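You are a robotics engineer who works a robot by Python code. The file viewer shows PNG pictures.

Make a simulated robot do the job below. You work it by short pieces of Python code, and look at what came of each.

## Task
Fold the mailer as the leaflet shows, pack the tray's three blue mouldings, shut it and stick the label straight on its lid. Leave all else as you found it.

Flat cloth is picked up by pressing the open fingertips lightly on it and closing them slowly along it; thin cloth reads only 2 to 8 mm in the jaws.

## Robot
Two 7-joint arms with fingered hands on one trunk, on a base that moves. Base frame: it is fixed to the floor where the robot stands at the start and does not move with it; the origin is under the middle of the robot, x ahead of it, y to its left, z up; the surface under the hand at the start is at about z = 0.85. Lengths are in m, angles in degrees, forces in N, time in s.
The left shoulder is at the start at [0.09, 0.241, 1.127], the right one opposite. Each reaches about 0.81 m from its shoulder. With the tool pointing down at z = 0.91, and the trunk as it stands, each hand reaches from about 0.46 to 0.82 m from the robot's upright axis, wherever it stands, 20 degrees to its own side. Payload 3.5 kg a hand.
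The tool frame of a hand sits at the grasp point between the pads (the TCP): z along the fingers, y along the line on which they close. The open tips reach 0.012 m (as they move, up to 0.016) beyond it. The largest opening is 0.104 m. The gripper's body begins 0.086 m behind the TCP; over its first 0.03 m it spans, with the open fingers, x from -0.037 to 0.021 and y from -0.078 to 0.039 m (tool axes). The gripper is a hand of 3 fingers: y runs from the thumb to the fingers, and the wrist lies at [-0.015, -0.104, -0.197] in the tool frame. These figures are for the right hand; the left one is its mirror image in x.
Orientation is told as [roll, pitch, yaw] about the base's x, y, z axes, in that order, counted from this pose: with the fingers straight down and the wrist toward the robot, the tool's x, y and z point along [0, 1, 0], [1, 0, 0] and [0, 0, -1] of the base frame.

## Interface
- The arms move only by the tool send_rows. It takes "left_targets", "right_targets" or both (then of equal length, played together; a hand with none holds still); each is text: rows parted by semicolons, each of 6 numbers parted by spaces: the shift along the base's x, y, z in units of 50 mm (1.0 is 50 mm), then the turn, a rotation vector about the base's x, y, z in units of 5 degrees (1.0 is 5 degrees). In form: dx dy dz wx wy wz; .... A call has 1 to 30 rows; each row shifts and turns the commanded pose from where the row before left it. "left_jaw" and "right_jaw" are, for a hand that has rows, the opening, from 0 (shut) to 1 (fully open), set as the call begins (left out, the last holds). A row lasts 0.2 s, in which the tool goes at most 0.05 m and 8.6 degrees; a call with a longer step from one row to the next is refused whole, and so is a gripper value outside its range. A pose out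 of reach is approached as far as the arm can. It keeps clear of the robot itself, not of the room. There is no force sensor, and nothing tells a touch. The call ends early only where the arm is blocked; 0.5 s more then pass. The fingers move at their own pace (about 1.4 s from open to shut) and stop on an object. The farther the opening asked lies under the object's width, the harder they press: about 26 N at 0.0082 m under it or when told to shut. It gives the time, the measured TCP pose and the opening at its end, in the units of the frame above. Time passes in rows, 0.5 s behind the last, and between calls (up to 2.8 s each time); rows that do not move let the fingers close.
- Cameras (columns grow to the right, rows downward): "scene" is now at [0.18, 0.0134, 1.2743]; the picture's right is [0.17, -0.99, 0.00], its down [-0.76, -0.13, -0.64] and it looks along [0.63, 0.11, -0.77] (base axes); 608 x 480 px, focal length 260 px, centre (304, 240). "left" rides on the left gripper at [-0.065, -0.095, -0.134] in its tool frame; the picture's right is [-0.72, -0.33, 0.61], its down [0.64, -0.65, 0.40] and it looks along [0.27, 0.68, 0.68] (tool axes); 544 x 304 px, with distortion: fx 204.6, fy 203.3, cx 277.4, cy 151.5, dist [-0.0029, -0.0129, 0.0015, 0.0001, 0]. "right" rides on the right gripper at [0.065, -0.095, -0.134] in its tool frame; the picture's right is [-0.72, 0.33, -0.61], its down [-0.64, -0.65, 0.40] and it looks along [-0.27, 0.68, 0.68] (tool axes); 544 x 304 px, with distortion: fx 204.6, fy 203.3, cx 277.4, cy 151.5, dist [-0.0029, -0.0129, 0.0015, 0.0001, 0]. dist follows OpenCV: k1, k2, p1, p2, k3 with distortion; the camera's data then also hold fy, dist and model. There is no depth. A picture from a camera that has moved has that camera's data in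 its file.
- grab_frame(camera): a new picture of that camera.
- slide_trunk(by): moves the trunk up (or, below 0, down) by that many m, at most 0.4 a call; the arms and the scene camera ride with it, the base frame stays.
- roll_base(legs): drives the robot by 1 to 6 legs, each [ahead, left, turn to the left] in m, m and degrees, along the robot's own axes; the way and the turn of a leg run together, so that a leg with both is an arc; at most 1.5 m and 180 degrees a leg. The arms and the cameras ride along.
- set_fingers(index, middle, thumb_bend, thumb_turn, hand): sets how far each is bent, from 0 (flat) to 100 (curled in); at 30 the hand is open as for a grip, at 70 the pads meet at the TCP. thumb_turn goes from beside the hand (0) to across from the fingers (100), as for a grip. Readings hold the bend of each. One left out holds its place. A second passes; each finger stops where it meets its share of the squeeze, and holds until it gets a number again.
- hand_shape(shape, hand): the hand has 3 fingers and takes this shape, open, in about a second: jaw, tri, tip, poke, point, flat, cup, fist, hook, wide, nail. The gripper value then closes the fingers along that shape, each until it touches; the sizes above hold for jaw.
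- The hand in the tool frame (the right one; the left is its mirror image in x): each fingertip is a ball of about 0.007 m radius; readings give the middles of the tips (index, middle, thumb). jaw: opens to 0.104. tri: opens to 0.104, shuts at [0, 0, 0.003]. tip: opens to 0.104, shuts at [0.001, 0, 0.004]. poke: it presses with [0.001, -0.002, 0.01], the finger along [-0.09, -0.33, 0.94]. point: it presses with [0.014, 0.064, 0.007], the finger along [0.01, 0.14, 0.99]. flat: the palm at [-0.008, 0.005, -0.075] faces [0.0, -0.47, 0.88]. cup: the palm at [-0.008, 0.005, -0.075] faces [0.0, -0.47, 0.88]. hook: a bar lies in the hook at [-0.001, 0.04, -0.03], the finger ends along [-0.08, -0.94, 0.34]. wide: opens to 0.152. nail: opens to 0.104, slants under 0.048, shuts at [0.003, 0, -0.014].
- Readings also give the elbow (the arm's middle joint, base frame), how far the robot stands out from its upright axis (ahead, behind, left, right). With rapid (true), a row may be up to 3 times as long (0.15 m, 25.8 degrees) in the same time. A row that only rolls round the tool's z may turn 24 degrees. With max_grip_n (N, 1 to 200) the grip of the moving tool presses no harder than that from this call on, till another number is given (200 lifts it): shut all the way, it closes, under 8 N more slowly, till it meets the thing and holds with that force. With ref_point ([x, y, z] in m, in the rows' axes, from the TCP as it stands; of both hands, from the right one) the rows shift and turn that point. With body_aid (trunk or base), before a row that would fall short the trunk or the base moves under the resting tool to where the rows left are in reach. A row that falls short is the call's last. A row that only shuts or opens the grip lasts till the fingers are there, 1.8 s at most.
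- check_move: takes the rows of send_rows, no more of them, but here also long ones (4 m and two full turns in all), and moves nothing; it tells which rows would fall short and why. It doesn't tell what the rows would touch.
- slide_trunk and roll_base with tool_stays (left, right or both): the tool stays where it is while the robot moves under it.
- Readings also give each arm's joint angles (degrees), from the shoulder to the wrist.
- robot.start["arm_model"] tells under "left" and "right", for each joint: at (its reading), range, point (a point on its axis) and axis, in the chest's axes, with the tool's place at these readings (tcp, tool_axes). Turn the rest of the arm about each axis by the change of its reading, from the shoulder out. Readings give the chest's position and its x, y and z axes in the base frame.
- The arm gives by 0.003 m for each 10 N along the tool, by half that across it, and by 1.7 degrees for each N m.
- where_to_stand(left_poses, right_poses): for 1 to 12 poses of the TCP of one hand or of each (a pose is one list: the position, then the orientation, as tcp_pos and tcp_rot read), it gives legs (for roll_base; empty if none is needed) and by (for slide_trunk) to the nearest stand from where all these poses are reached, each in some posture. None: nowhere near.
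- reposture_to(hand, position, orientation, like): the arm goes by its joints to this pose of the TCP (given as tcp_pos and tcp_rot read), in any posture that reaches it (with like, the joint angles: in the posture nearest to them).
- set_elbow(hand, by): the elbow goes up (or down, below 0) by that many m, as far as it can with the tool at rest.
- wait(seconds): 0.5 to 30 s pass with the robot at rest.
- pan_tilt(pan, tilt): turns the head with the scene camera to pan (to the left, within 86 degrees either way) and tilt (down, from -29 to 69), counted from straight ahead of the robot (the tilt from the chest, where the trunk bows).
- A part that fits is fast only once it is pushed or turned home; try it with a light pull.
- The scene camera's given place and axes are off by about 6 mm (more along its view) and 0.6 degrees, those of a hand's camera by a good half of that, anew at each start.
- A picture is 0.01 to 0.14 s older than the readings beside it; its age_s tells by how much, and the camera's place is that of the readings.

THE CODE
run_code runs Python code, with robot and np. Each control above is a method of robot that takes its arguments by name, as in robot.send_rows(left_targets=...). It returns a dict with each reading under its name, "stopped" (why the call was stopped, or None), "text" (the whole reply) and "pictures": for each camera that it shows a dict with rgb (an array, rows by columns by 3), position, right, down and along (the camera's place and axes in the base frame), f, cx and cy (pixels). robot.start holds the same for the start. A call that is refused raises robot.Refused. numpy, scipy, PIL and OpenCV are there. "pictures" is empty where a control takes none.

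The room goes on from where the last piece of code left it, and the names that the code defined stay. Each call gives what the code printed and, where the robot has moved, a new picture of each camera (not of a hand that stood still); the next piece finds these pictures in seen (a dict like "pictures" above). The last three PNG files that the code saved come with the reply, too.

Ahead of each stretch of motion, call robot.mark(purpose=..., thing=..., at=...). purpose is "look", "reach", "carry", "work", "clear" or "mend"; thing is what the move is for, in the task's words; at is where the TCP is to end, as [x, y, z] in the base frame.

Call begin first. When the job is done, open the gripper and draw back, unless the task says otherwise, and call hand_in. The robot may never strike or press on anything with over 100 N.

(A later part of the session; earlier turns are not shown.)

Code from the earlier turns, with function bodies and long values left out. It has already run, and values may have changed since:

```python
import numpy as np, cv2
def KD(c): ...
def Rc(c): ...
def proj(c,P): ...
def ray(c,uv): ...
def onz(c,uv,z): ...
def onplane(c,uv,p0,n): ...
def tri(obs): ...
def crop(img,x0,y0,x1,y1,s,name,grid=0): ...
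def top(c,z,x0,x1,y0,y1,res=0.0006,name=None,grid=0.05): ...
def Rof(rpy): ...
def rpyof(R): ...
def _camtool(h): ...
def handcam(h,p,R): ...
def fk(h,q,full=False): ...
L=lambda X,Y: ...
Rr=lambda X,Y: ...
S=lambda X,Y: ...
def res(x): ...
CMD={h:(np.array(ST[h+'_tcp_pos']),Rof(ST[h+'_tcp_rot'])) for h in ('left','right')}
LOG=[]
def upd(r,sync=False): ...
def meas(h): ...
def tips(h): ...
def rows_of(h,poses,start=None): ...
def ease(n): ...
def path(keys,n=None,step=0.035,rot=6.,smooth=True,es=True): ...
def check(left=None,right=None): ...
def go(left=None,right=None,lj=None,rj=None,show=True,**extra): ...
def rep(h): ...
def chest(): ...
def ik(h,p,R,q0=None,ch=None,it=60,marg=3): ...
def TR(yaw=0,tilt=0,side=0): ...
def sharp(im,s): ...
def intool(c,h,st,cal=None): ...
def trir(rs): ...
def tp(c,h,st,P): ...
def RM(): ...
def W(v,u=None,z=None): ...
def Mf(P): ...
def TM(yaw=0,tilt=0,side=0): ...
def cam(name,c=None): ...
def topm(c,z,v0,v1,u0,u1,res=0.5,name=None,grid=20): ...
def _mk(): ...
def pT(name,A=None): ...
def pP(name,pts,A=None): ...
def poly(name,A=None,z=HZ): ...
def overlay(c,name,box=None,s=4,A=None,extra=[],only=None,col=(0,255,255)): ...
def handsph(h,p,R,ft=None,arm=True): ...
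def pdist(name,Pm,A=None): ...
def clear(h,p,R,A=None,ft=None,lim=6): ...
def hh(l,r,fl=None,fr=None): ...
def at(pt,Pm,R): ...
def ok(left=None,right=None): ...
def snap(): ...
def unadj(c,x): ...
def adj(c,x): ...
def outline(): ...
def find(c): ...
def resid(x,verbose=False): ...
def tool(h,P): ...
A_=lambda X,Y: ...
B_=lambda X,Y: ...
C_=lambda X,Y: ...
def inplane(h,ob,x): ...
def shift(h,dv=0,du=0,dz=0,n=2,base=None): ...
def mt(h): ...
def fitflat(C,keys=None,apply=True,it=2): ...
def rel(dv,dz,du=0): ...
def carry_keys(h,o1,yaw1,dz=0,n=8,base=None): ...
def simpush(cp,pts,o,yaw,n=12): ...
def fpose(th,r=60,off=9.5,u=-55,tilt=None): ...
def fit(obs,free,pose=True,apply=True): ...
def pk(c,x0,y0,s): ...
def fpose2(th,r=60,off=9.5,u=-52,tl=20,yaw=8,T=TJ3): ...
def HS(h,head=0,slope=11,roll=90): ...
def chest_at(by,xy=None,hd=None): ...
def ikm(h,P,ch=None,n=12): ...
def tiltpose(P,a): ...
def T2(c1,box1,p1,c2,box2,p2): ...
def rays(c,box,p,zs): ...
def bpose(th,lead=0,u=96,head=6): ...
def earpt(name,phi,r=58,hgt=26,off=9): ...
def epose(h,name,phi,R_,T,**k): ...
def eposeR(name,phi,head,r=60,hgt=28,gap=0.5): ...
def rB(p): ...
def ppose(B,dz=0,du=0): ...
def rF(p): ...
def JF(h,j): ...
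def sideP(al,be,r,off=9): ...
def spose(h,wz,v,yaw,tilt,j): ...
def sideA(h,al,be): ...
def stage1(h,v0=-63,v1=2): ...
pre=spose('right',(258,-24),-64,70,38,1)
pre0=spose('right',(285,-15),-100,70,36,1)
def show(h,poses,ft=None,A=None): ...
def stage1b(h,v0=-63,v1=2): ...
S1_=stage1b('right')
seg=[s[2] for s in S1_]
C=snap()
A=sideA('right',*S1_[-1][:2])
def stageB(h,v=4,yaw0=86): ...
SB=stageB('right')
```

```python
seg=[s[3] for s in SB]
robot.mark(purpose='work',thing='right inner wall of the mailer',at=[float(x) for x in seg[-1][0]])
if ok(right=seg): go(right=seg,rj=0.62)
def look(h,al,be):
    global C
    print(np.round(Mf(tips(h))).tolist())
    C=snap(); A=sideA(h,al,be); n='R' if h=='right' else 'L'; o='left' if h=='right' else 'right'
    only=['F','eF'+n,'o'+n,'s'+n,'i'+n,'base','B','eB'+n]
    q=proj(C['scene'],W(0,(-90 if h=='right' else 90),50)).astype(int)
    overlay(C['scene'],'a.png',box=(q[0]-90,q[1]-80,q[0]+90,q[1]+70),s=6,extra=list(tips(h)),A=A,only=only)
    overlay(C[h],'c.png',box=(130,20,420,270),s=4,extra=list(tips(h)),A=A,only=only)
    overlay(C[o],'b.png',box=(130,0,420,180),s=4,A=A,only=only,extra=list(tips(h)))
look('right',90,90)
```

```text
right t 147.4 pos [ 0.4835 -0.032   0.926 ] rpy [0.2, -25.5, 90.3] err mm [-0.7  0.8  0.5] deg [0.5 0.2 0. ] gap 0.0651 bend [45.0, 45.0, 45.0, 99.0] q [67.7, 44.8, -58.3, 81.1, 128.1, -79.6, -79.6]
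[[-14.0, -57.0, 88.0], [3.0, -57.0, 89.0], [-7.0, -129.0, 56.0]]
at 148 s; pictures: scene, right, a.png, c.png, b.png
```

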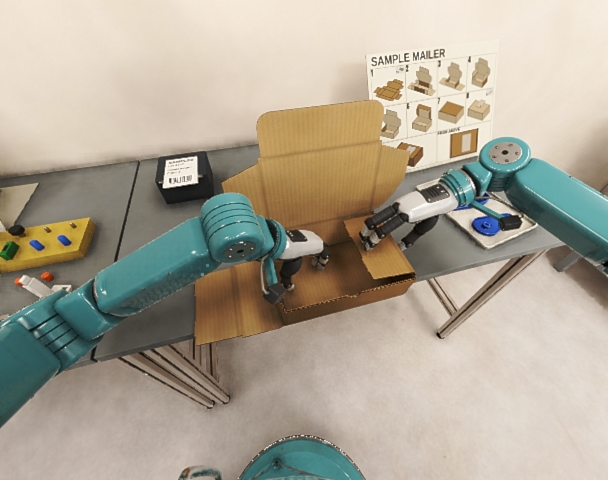

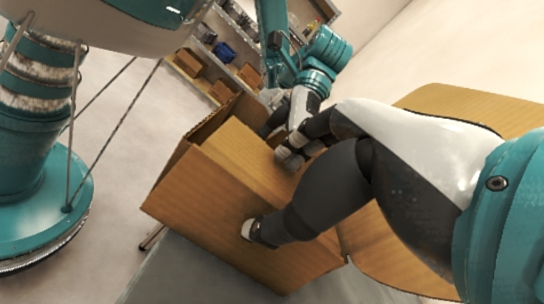

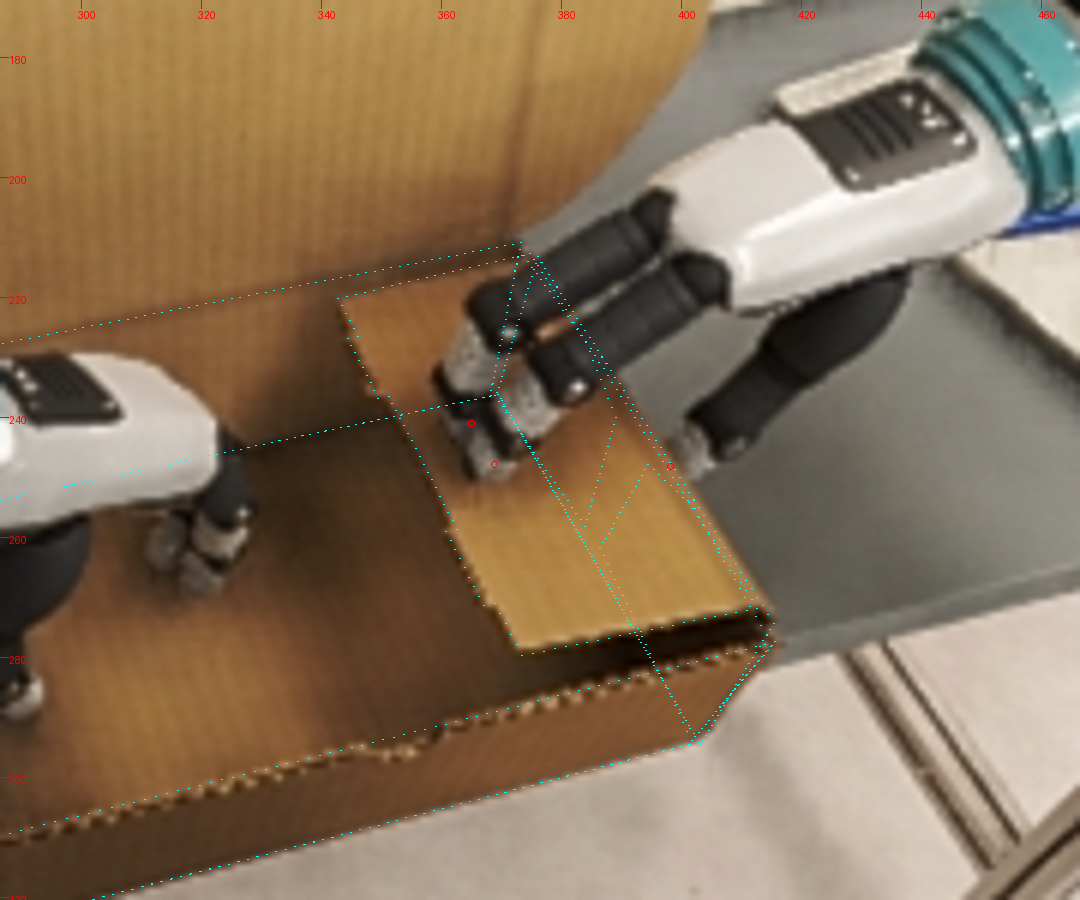

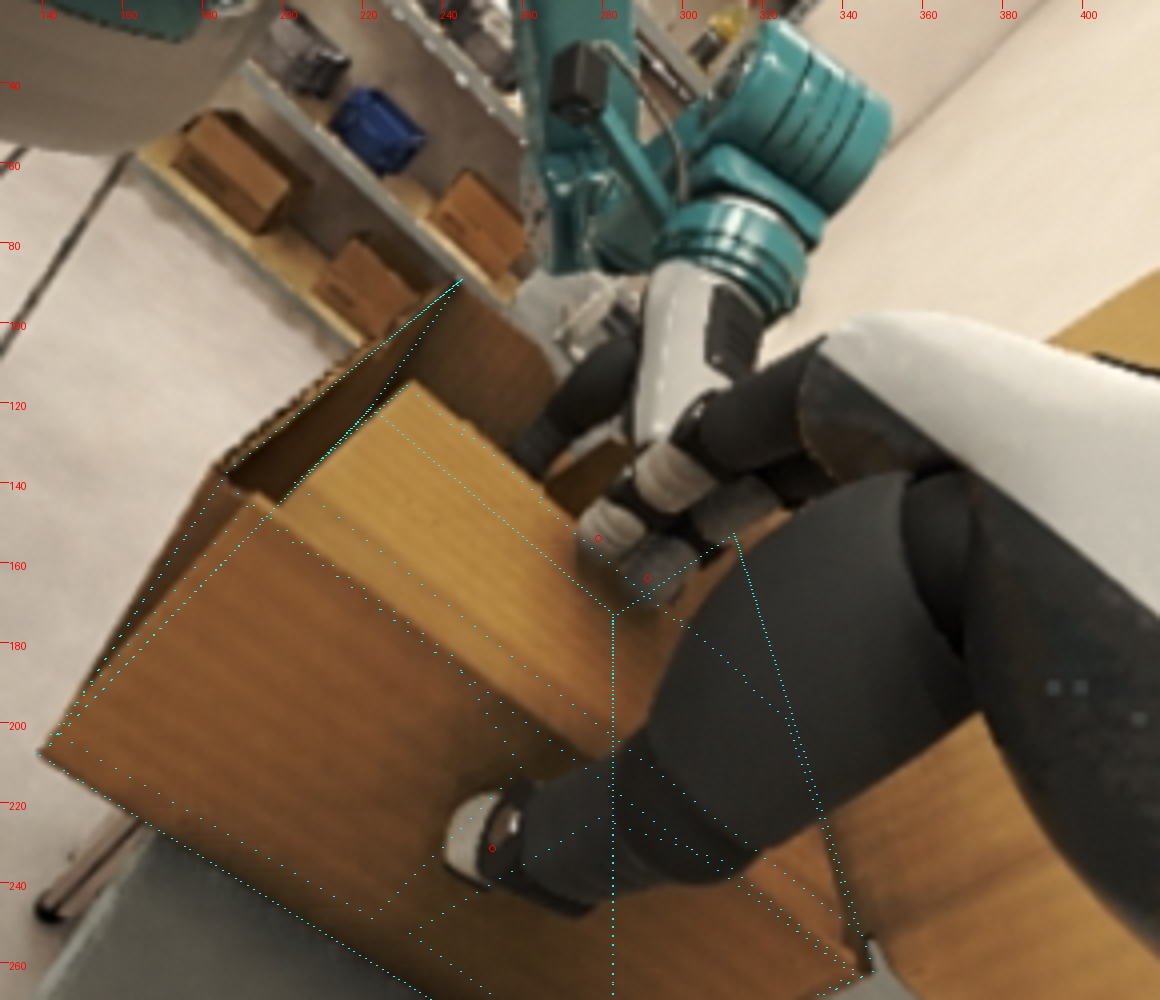

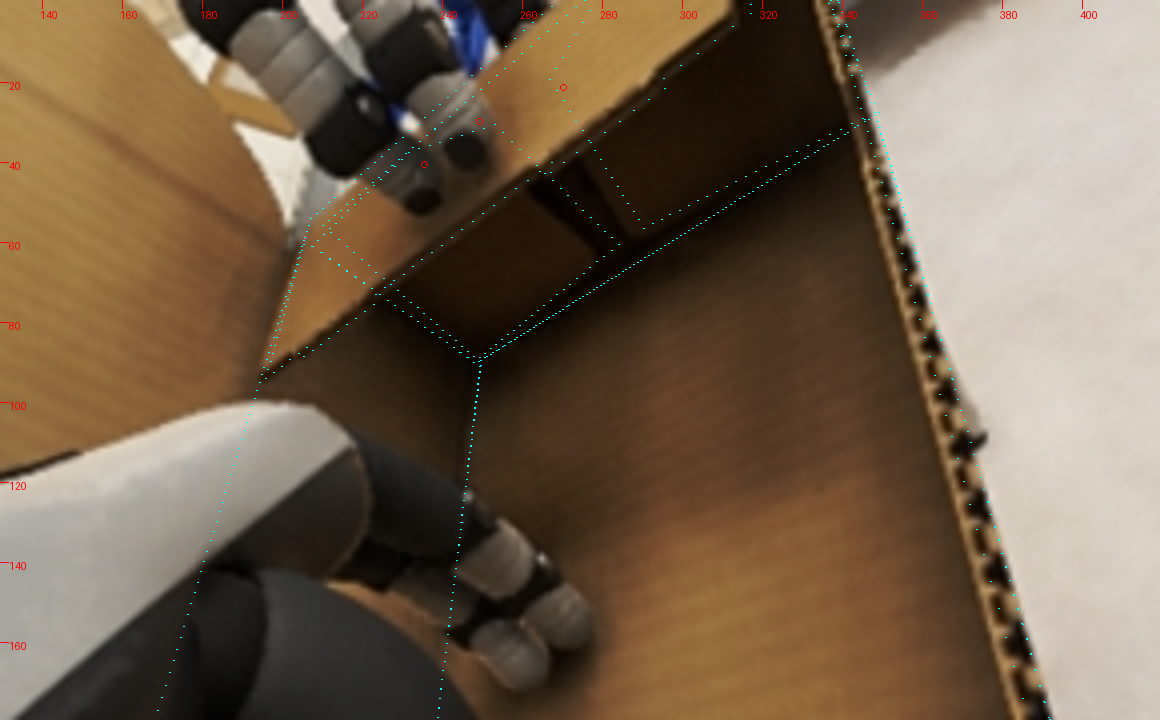

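```python
def tpose(h,wz,v,tilt,j,yaw=90):
    s=1 if h=='left' else -1
    return at(JF(h,j)[2],(v,s*wz[0],wz[1]),TM(-s*yaw,tilt))
def stageC(h,v=-7):
    return [tpose(h,(129,z),v,t,j) for z,t,j in ((53,21,0.49),(48,14.5,0.46),(43,8,0.46),(39,2,0.46))]
seg=stageC('right')
show('right',seg,JF('right',0.46),sideA('right',90,135))
robot.mark(purpose='work',thing='right inner wall of the mailer',at=[float(x) for x in seg[-1][0]])
if ok(right=seg): go(right=seg,rj=0.46)
look('right',90,138)
```

```text
[ 0.484 -0.037  0.918] [  0. -21.  90.] tips [[-13, -69, 75], [4, -69, 75], [-7, -128, 54]] {'eFR': ('thumbtip', 1.7), 'oR': ('thumbtip', 0.5)}
[ 0.484 -0.037  0.909] [  0. -15.  90.] tips [[-13, -68, 63], [4, -68, 63], [-7, -129, 48]] {'eFR': ('thumbtip', 3.0), 'oR': ('thumbtip', 2.0)}
[ 0.484 -0.036  0.901] [ 0. -8. 90.] tips [[-13, -67, 51], [4, -67, 51], [-7, -129, 43]] {'eFR': ('thumbtip', 3.0), 'oR': ('thumbtip', 2.0), 'iR': ('indextip', 4.3)}
[ 0.484 -0.035  0.893] [ 0. -2. 90.] tips [[-13, -66, 40], [4, -66, 40], [-7, -129, 39]] {'eFR': ('thumbtip', 3.0), 'oR': ('thumbtip', 2.0), 'iR': ('indextip', -2.8)}
right t 149.3 pos [ 0.4838 -0.0349  0.8933] rpy [0.0, -2.1, 90.3] err mm [-0.4  0.5 -0.1] deg [ 0.1  0.  -0.1] gap 0.0453 bend [53.0, 52.0, 52.0, 100.0] q [74.7, 43.6, -67.1, 90.8, 107.3, -77.2, -64.7]
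[[-14.0, -67.0, 40.0], [3.0, -66.0, 40.0], [-7.0, -126.0, 39.0]]
at 150 s; pictures: scene, right, a.png, c.png, b.png
```

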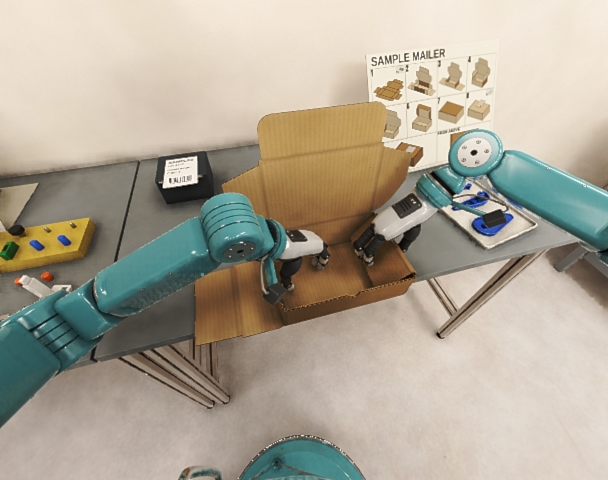

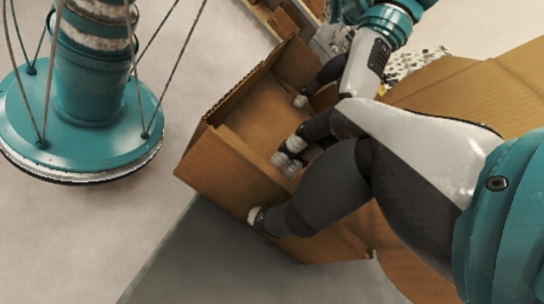

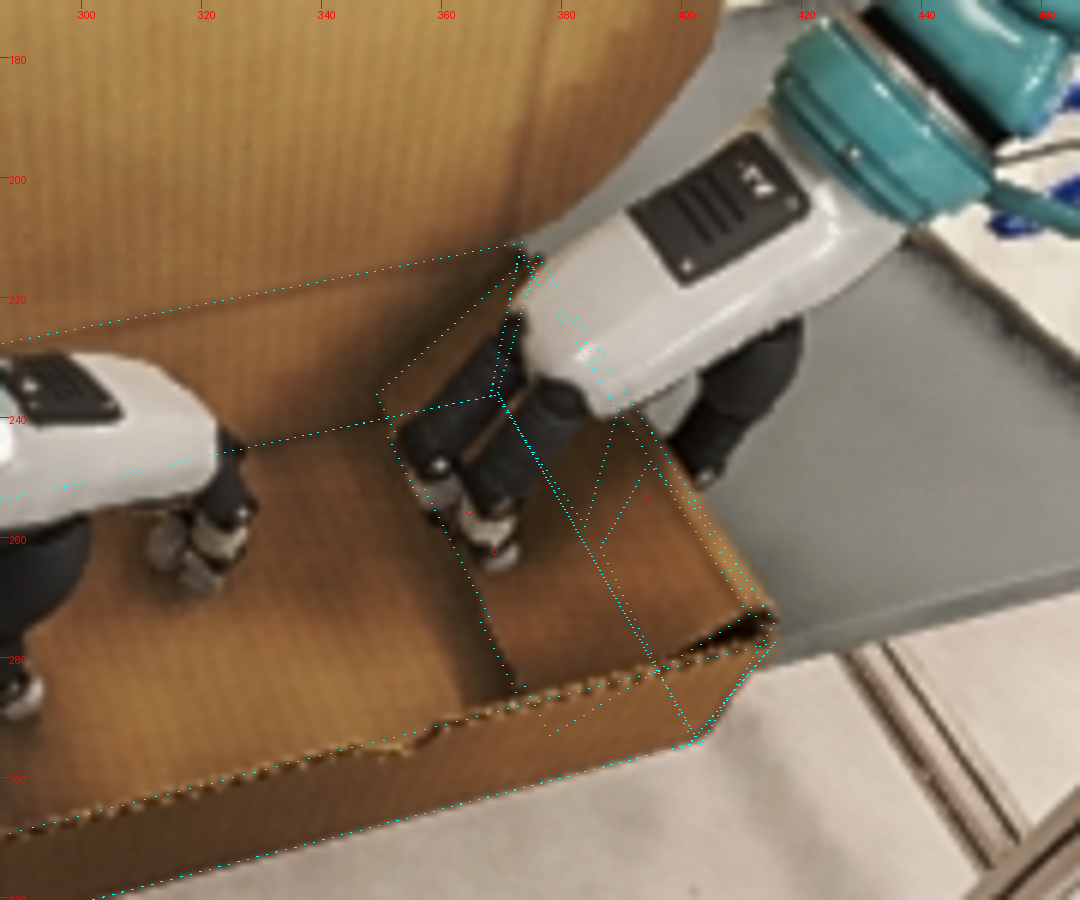

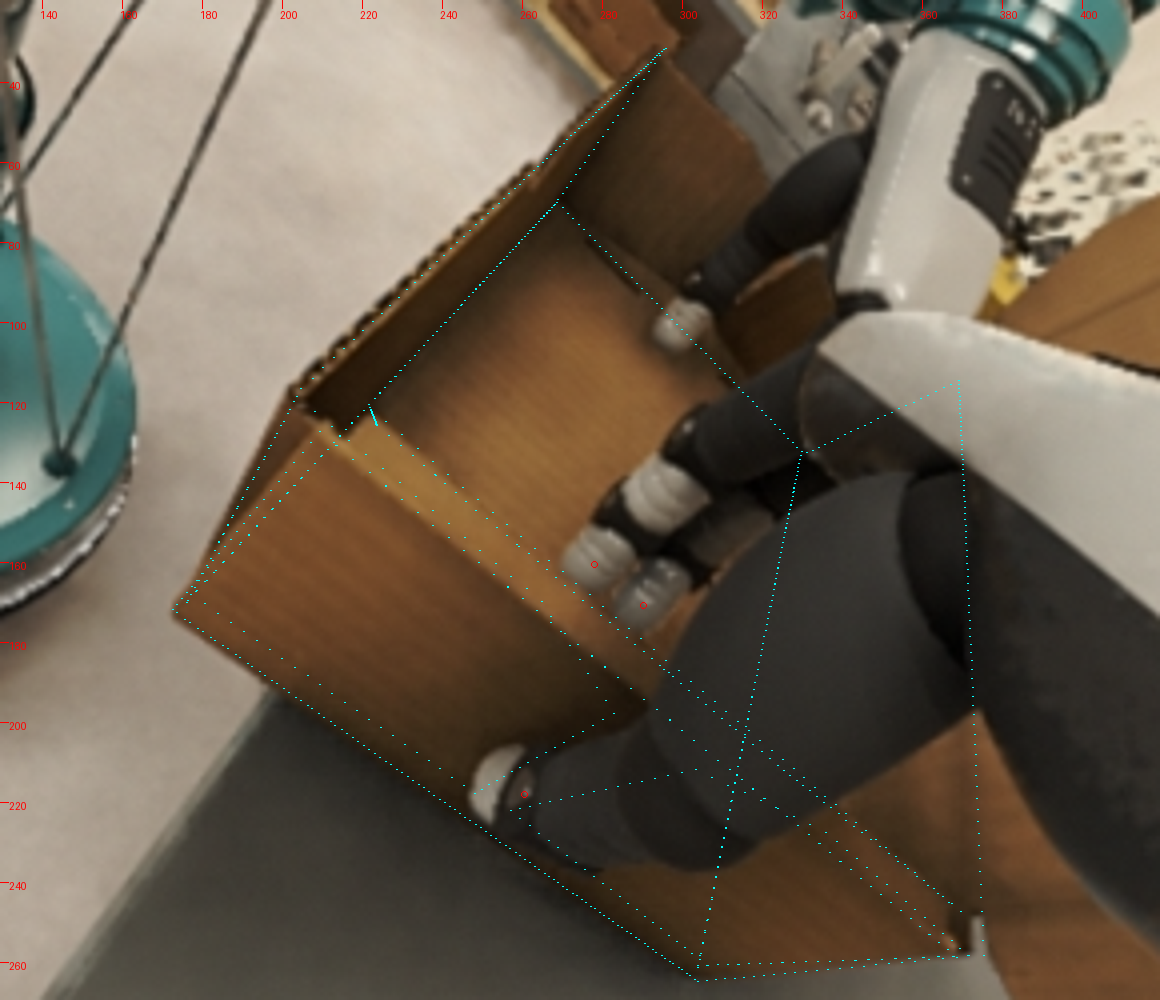

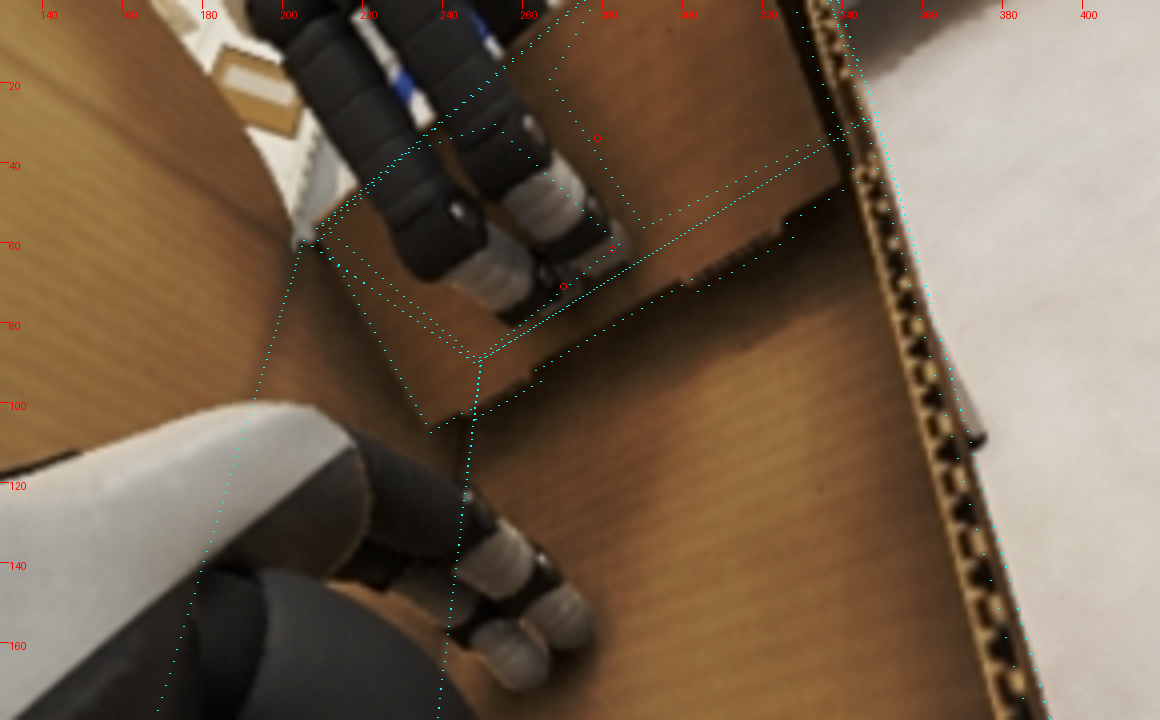

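```python
seg=[tpose('right',(128.5,z),-7,t,j) for z,t,j in ((32,1,0.32),(26,0,0.23))]
print([np.round(Mf(s[0]),1) for s in seg])
robot.mark(purpose='work',thing='right inner wall of the mailer',at=[float(x) for x in seg[-1][0]])
if ok(right=seg): go(right=seg,rj=0.23,max_grip_n=20)
look('right',90,168)
```

```text
[array([  -7. , -103.9,   35.4]), array([  -7. , -108.5,   29. ])]
right t 150.4 pos [ 0.4823 -0.047   0.8779] rpy [-0.2, -0.1, 90.0] err mm [-1.9 -0.3 -1.4] deg [ 0.1 -0.2 -0.4] gap 0.0304 bend [63.0, 61.0, 59.0, 100.0] q [74.0, 43.9, -67.8, 89.9, 105.4, -77.1, -66.0]
[[-15.0, -92.0, 25.0], [3.0, -90.0, 25.0], [-11.0, -127.0, 27.0]]
at 151 s; pictures: scene, right, a.png, c.png, b.png
```

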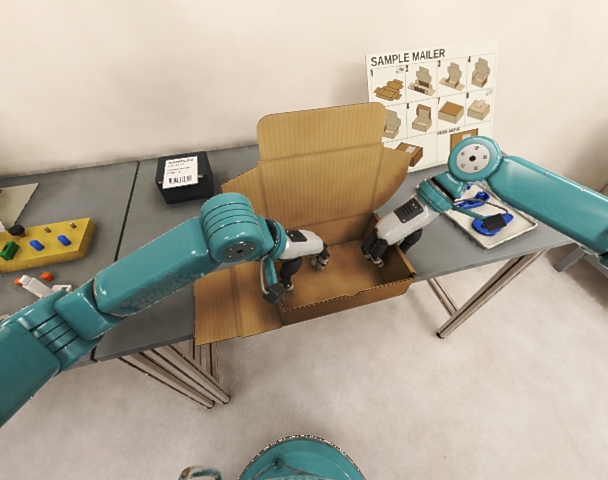

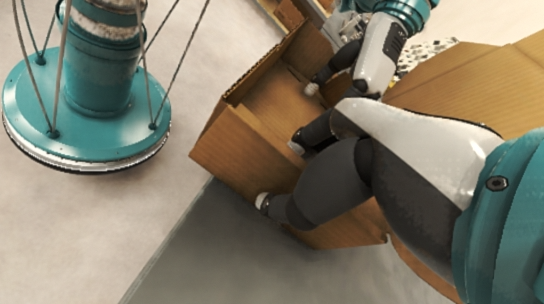

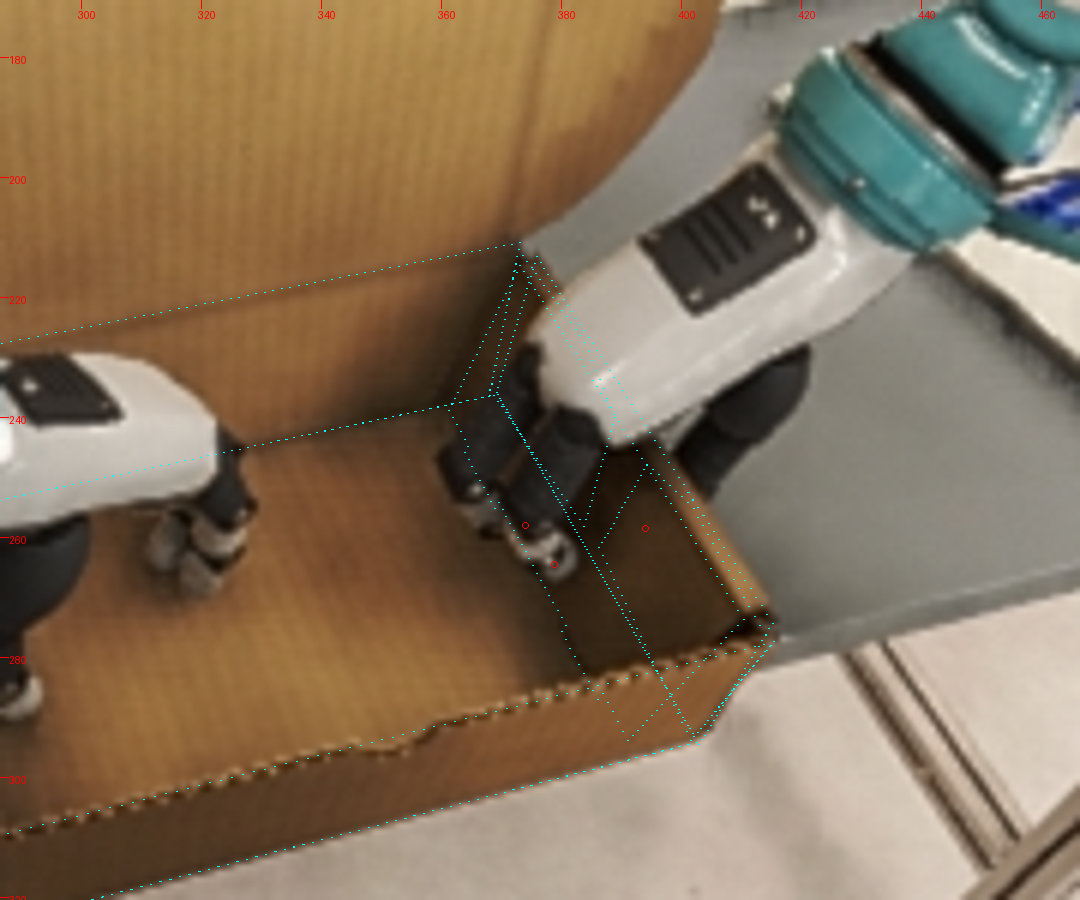

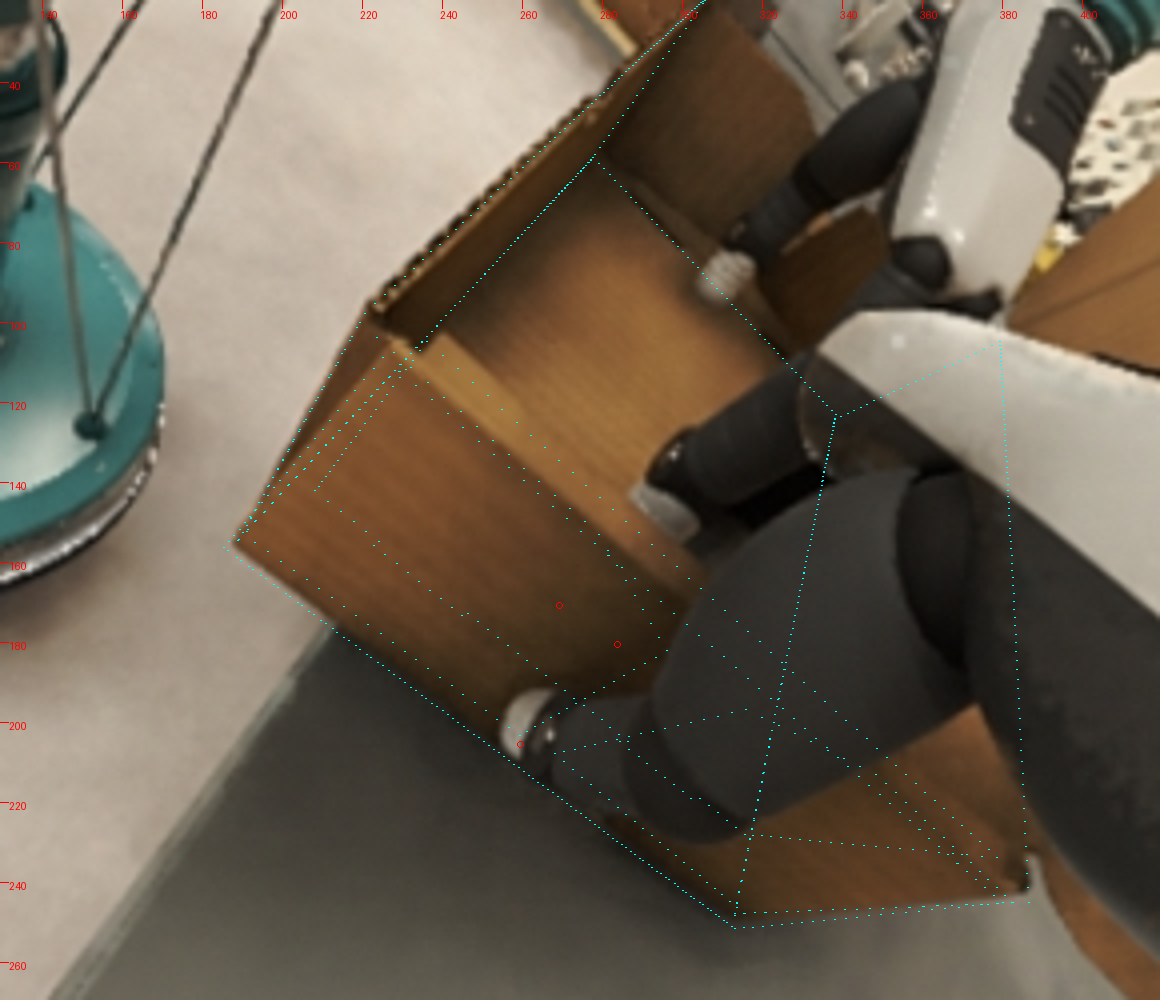

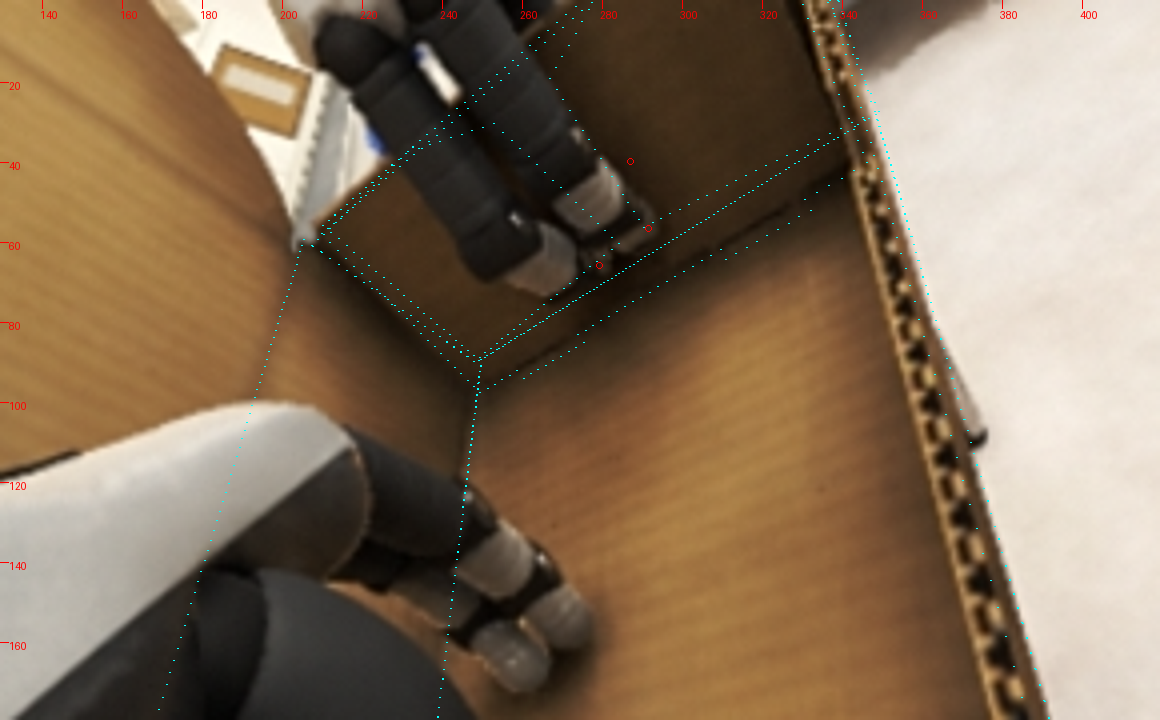

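```python
Rr=TM(90,0)
seg=[(W(-6,-114.0,27),Rr)]*3
robot.mark(purpose='work',thing='right inner wall of the mailer',at=[float(x) for x in seg[-1][0]])
if ok(right=seg): go(right=seg,rj=0.03,max_grip_n=18)
look('right',90,180)
crop(C['left']['rgb'],190,0,370,130,6,'b.png',20)
print(LOG[-1])
```

```text
right t 152.2 pos [ 0.4838 -0.0512  0.8789] rpy [-0.1, -0.3, 90.4] err mm [-1.5  1.   1.6] deg [ 0.3 -0.1  0. ] gap 0.0169 bend [68.0, 67.0, 64.0, 100.0] q [73.9, 44.2, -67.5, 89.1, 105.8, -77.6, -67.3]
[[-14.0, -102.0, 26.0], [3.0, -99.0, 27.0], [-9.0, -125.0, 28.0]]
t: 152.2
left_tcp_pos: [0.4955, 0.1192, 0.8647]
left_tcp_rot: [0.0, -0.3, -64.5]
left_finger_gap: 0.0614
left_shape: jaw
left_bend: [45.0, 46.0, 48.0, 100.0]
left_fingertips: [[-0.0069, 0.0398, 0.004], [0.0108, 0.0394, 0.0046], [0.0001, -0.0366, 0.0033]]
left_joint angles: [54.3, 21.7, -58.1, 114.2, 40.1, -79.2, 21.2]
left_elbow: [0.4308, 0.483, 0.9637]
right_tcp_pos: [0.4838, -0.0512, 0.8789]
right_tcp_rot: [-0.1, -0.3, 90.4]
right_finger_gap: 0.0169
right_shape: jaw
right_bend: [68.0, 67.0, 64.0, 100.0]
right_fingertips: [[0.0063, 0.0112, 0.0026], [-0.0106, 0.0137, 0.0017], [0.0012, -0.0122, 0.0008]]
right_joint angles: [73.9, 44.2, -67.5, 89.1, 105.8, -77.6, -67.3]
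right_elbow: [0.2367, -0.2548, 1.0659]
right joints allow a turn about the tool's z of: [200.0, -120.0]
trunk travel left (down, up): [-0.256, 0.498]
robot x, y, heading: [0.0637, 0.2401, -14.9]
stands out: [0.578, 0.24, 0.398, 0.506]
chest position: [0.119, 0.223, 1.1616]
chest axes: [[0.9531, -0.2538, -0.1647], [0.2573, 0.9663, 0.0001], [0.1591, -0.0425, 0.9863]]
head pan, tilt: [0.0, 49.9]
at 152 s; pictures: scene, right, a.png, c.png, b.png
```

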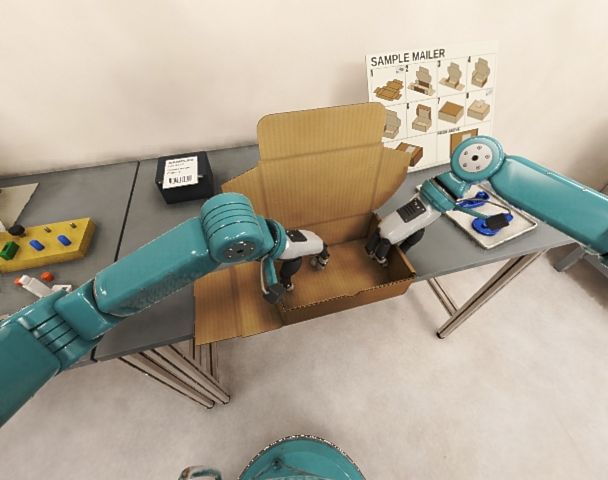

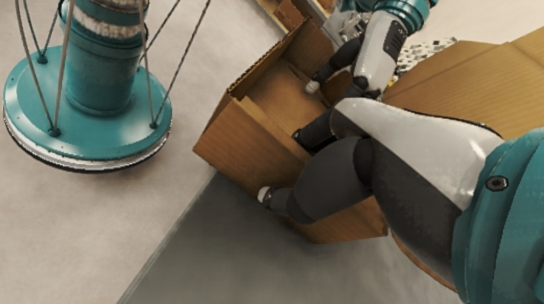

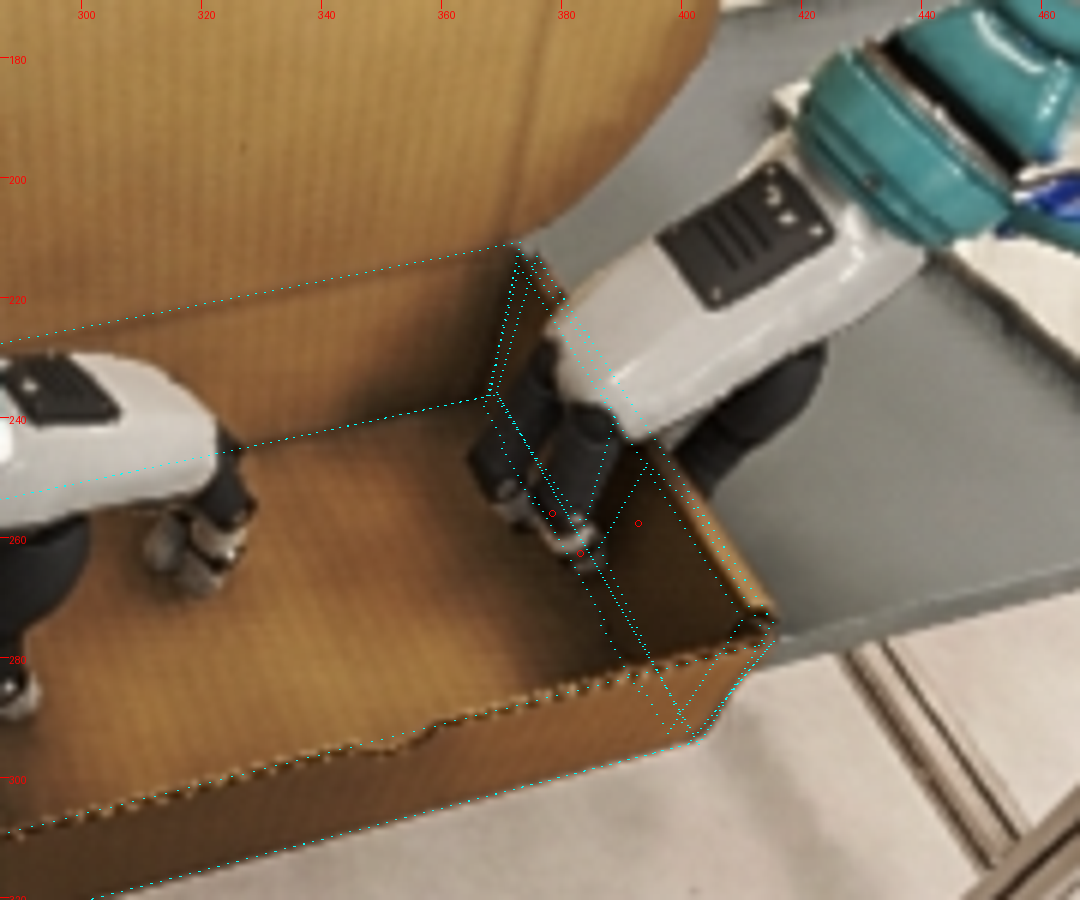

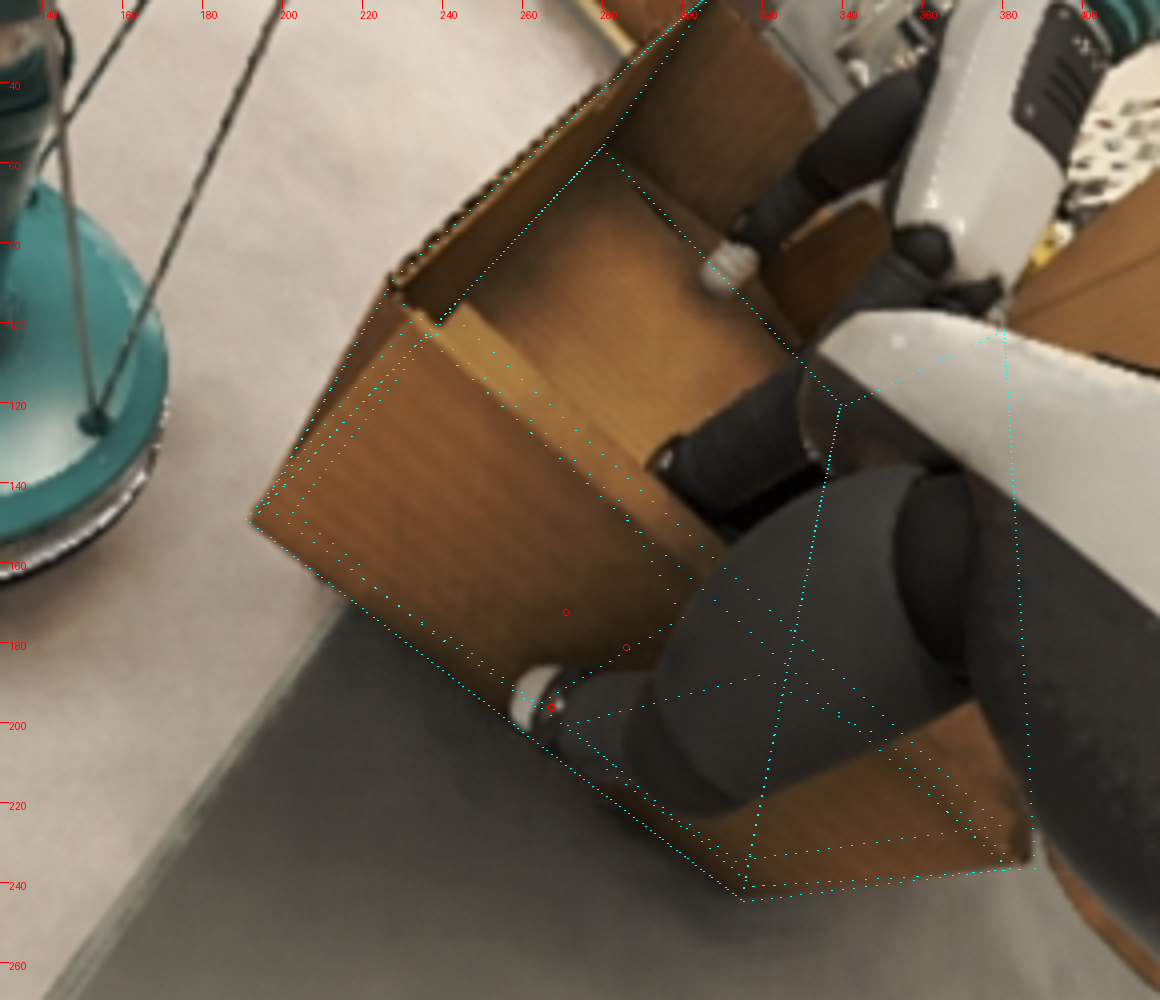

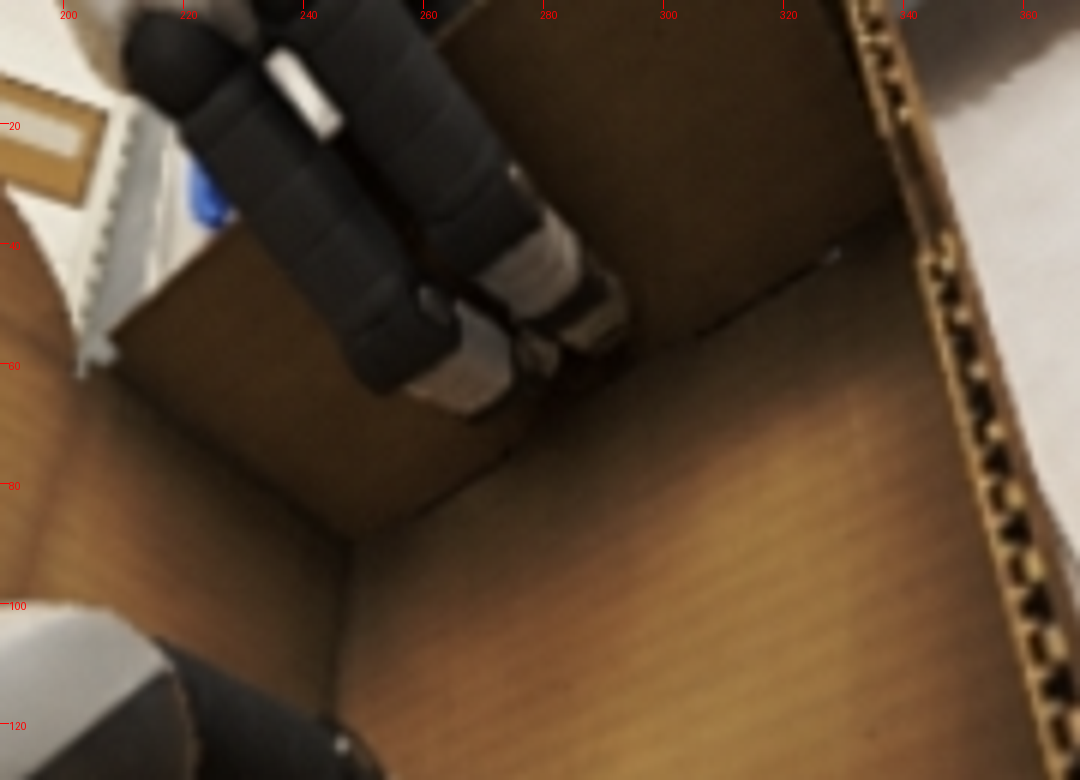

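```python
def mirror(ps):
    p,R=ps; m=Mf(p)*[1,-1,1]; Rm=RM().T@R
    M=np.diag([1,-1,1.]); Rn=M@Rm@np.diag([-1,1,1.])
    return (W(m),RM()@Rn)
S1L=stage1b('left'); SBL=stageB('left'); SCL=stageC('left')
preL,pre0L=mirror(pre),mirror(pre0)
keysL=[pre0L,preL,S1L[4][2],S1L[8][2],S1L[-1][2],SBL[-1][3],SCL[-1],(W(-6,114,27),TM(-90,0))]
holdR=mirror(CMD['left'])
print(holdR[0],rpyof(holdR[1]))
trayR=[(np.array([0.68,-0.34,0.865]),TR(0)),(np.array([0.53,-0.36,0.865]),TR(0))]
for xy,hd in (((0.0637,0.2401),-14.9),((0.06,0.06),0),((0.03,0.06),0),((0.06,0.06),10),((0.06,0.0),5),((0.06,-0.05),10),((0.0637,-0.116),15.6)):
    ch=chest_at(0.03,xy,hd)
    a=[ikm('left',k,ch,6) for k in keysL]; b=ikm('right',holdR,ch,6); c=[ikm('right',k,ch,6) for k in trayR]
    print(xy,hd,[x and x[0] for x in a],b and b[0],[x and x[0] for x in c])
    print('     ',a[1],a[-1],b)
```

```text
[0.4952 0.002  0.8583] [ 0.      0.     65.3784]
(0.0637, 0.2401) -14.9 [15, 20, 3, 3, 13, 22, 27, 27] 42 [None, 67]
      (20, [-33.0, 72.0, -17.0, 124.0, 18.0, 21.0, 15.0], np.float64(1.065)) (27, [70.0, 38.0, -71.0, 117.0, 70.0, -63.0, -2.0], np.float64(1.038)) (42, [72.0, 45.0, -72.0, 102.0, 89.0, -59.0, -31.0], np.float64(1.056))
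(0.06, 0.06) 0 [43, 46, 30, 26, 30, 32, 30, 31] 27 [63, 29]
      (46, [25.0, 83.0, -66.0, 98.0, 4.0, 52.0, 39.0], np.float64(1.1)) (31, [58.0, 44.0, -53.0, 113.0, 85.0, -74.0, -34.0], np.float64(1.013)) (27, [52.0, 34.0, -53.0, 117.0, 57.0, -73.0, -1.0], np.float64(0.974))
(0.03, 0.06) 0 [47, 51, 35, 33, 37, 40, 38, 39] 34 [65, 35]
      (51, [46.0, 80.0, -85.0, 93.0, 5.0, 52.0, 41.0], np.float64(1.094)) (39, [60.0, 40.0, -53.0, 105.0, 86.0, -75.0, -38.0], np.float64(1.015)) (34, [73.0, 39.0, -76.0, 110.0, 67.0, -57.0, 3.0], np.float64(1.049))
(0.06, 0.06) 10 [47, 51, 35, 34, 40, 43, 38, 38] 17 [54, 23]
      (51, [35.0, 70.0, -63.0, 93.0, -18.0, 52.0, 60.0], np.float64(1.045)) (38, [65.0, 29.0, -59.0, 102.0, 85.0, -77.0, -39.0], np.float64(1.01)) (17, [69.0, 57.0, -77.0, 127.0, 59.0, -54.0, 17.0], np.float64(1.067))
(0.06, 0.0) 5 [49, 51, 43, 38, 40, 40, 36, 37] 26 [52, 18]
      (51, [24.0, 76.0, -55.0, 84.0, -10.0, 64.0, 52.0], np.float64(1.07)) (37, [60.0, 45.0, -53.0, 107.0, 91.0, -76.0, -44.0], np.float64(1.021)) (26, [71.0, 37.0, -77.0, 118.0, 56.0, -61.0, 19.0], np.float64(1.038))
(0.06, -0.05) 10 [38, 40, 48, 49, 51, 49, 43, 43] 26 [43, 10]
      (40, [40.0, 68.0, -63.0, 69.0, -16.0, 75.0, 57.0], np.float64(1.047)) (43, [99.0, 48.0, -104.0, 100.0, -60.0, 53.0, 118.0], np.float64(1.146)) (26, [75.0, 35.0, -82.0, 118.0, 52.0, -60.0, 30.0], np.float64(1.049))
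(0.0637, -0.116) 15.6 [19, 20, 32, 34, 38, 46, 45, 44] 29 [35, None]
      (20, [57.0, 54.0, -72.0, 38.0, -21.0, 95.0, 57.0], np.float64(1.026)) (44, [98.0, 45.0, -103.0, 89.0, -54.0, 61.0, 105.0], np.float64(1.145)) (29, [71.0, 29.0, -78.0, 115.0, 46.0, -67.0, 35.0], np.float64(1.028))
at 152 s; pictures: none, as the robot has not moved
```

```python
p0=CMD['right']
up1=(W(-8,-112,70),TM(90,0)); up2=(W(-8,-100,112),TM(84,0))
seg=[p0]+path([p0,up1,up2],n=4)
show('right',seg,JF('right',0.6),sideA('right',90,180))
robot.mark(purpose='clear',thing='right side wall of the mailer',at=[float(x) for x in seg[-1][0]])
if ok(right=seg): go(right=seg,rj=0.6,max_grip_n=200)
look('right',90,180)
crop(C['left']['rgb'],190,0,370,130,6,'b.png',20)
```

```text
[ 0.485 -0.052  0.877] [ 0.  0. 90.] tips [[-12, -76, 23], [5, -76, 23], [-6, -153, 24]] {}
[ 0.484 -0.052  0.895] [ 0.  0. 90.] tips [[-13, -75, 40], [4, -75, 40], [-7, -153, 41]] {}
[ 0.483 -0.05   0.921] [ 0.  0. 90.] tips [[-14, -74, 66], [3, -74, 66], [-8, -151, 67]] {}
[ 0.483 -0.044  0.946] [ 0.  0. 87.] tips [[-12, -68, 92], [5, -69, 92], [-11, -145, 93]] {}
[ 0.483 -0.038  0.962] [ 0.  0. 84.] tips [[-10, -61, 108], [7, -63, 108], [-12, -139, 109]] {}
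right t 155.2 pos [ 0.4822 -0.0369  0.9609] rpy [-0.1, 0.0, 84.2] err mm [-1.   1.3 -1.4] deg [-0.  -0.1 -0.2] gap 0.0599 bend [47.0, 47.0, 49.0, 100.0] q [81.8, 45.7, -65.0, 96.2, 107.9, -79.8, -52.0]
[[-11.0, -60.0, 107.0], [6.0, -62.0, 107.0], [-13.0, -138.0, 108.0]]
at 155 s; pictures: scene, right, a.png, c.png, b.png
```

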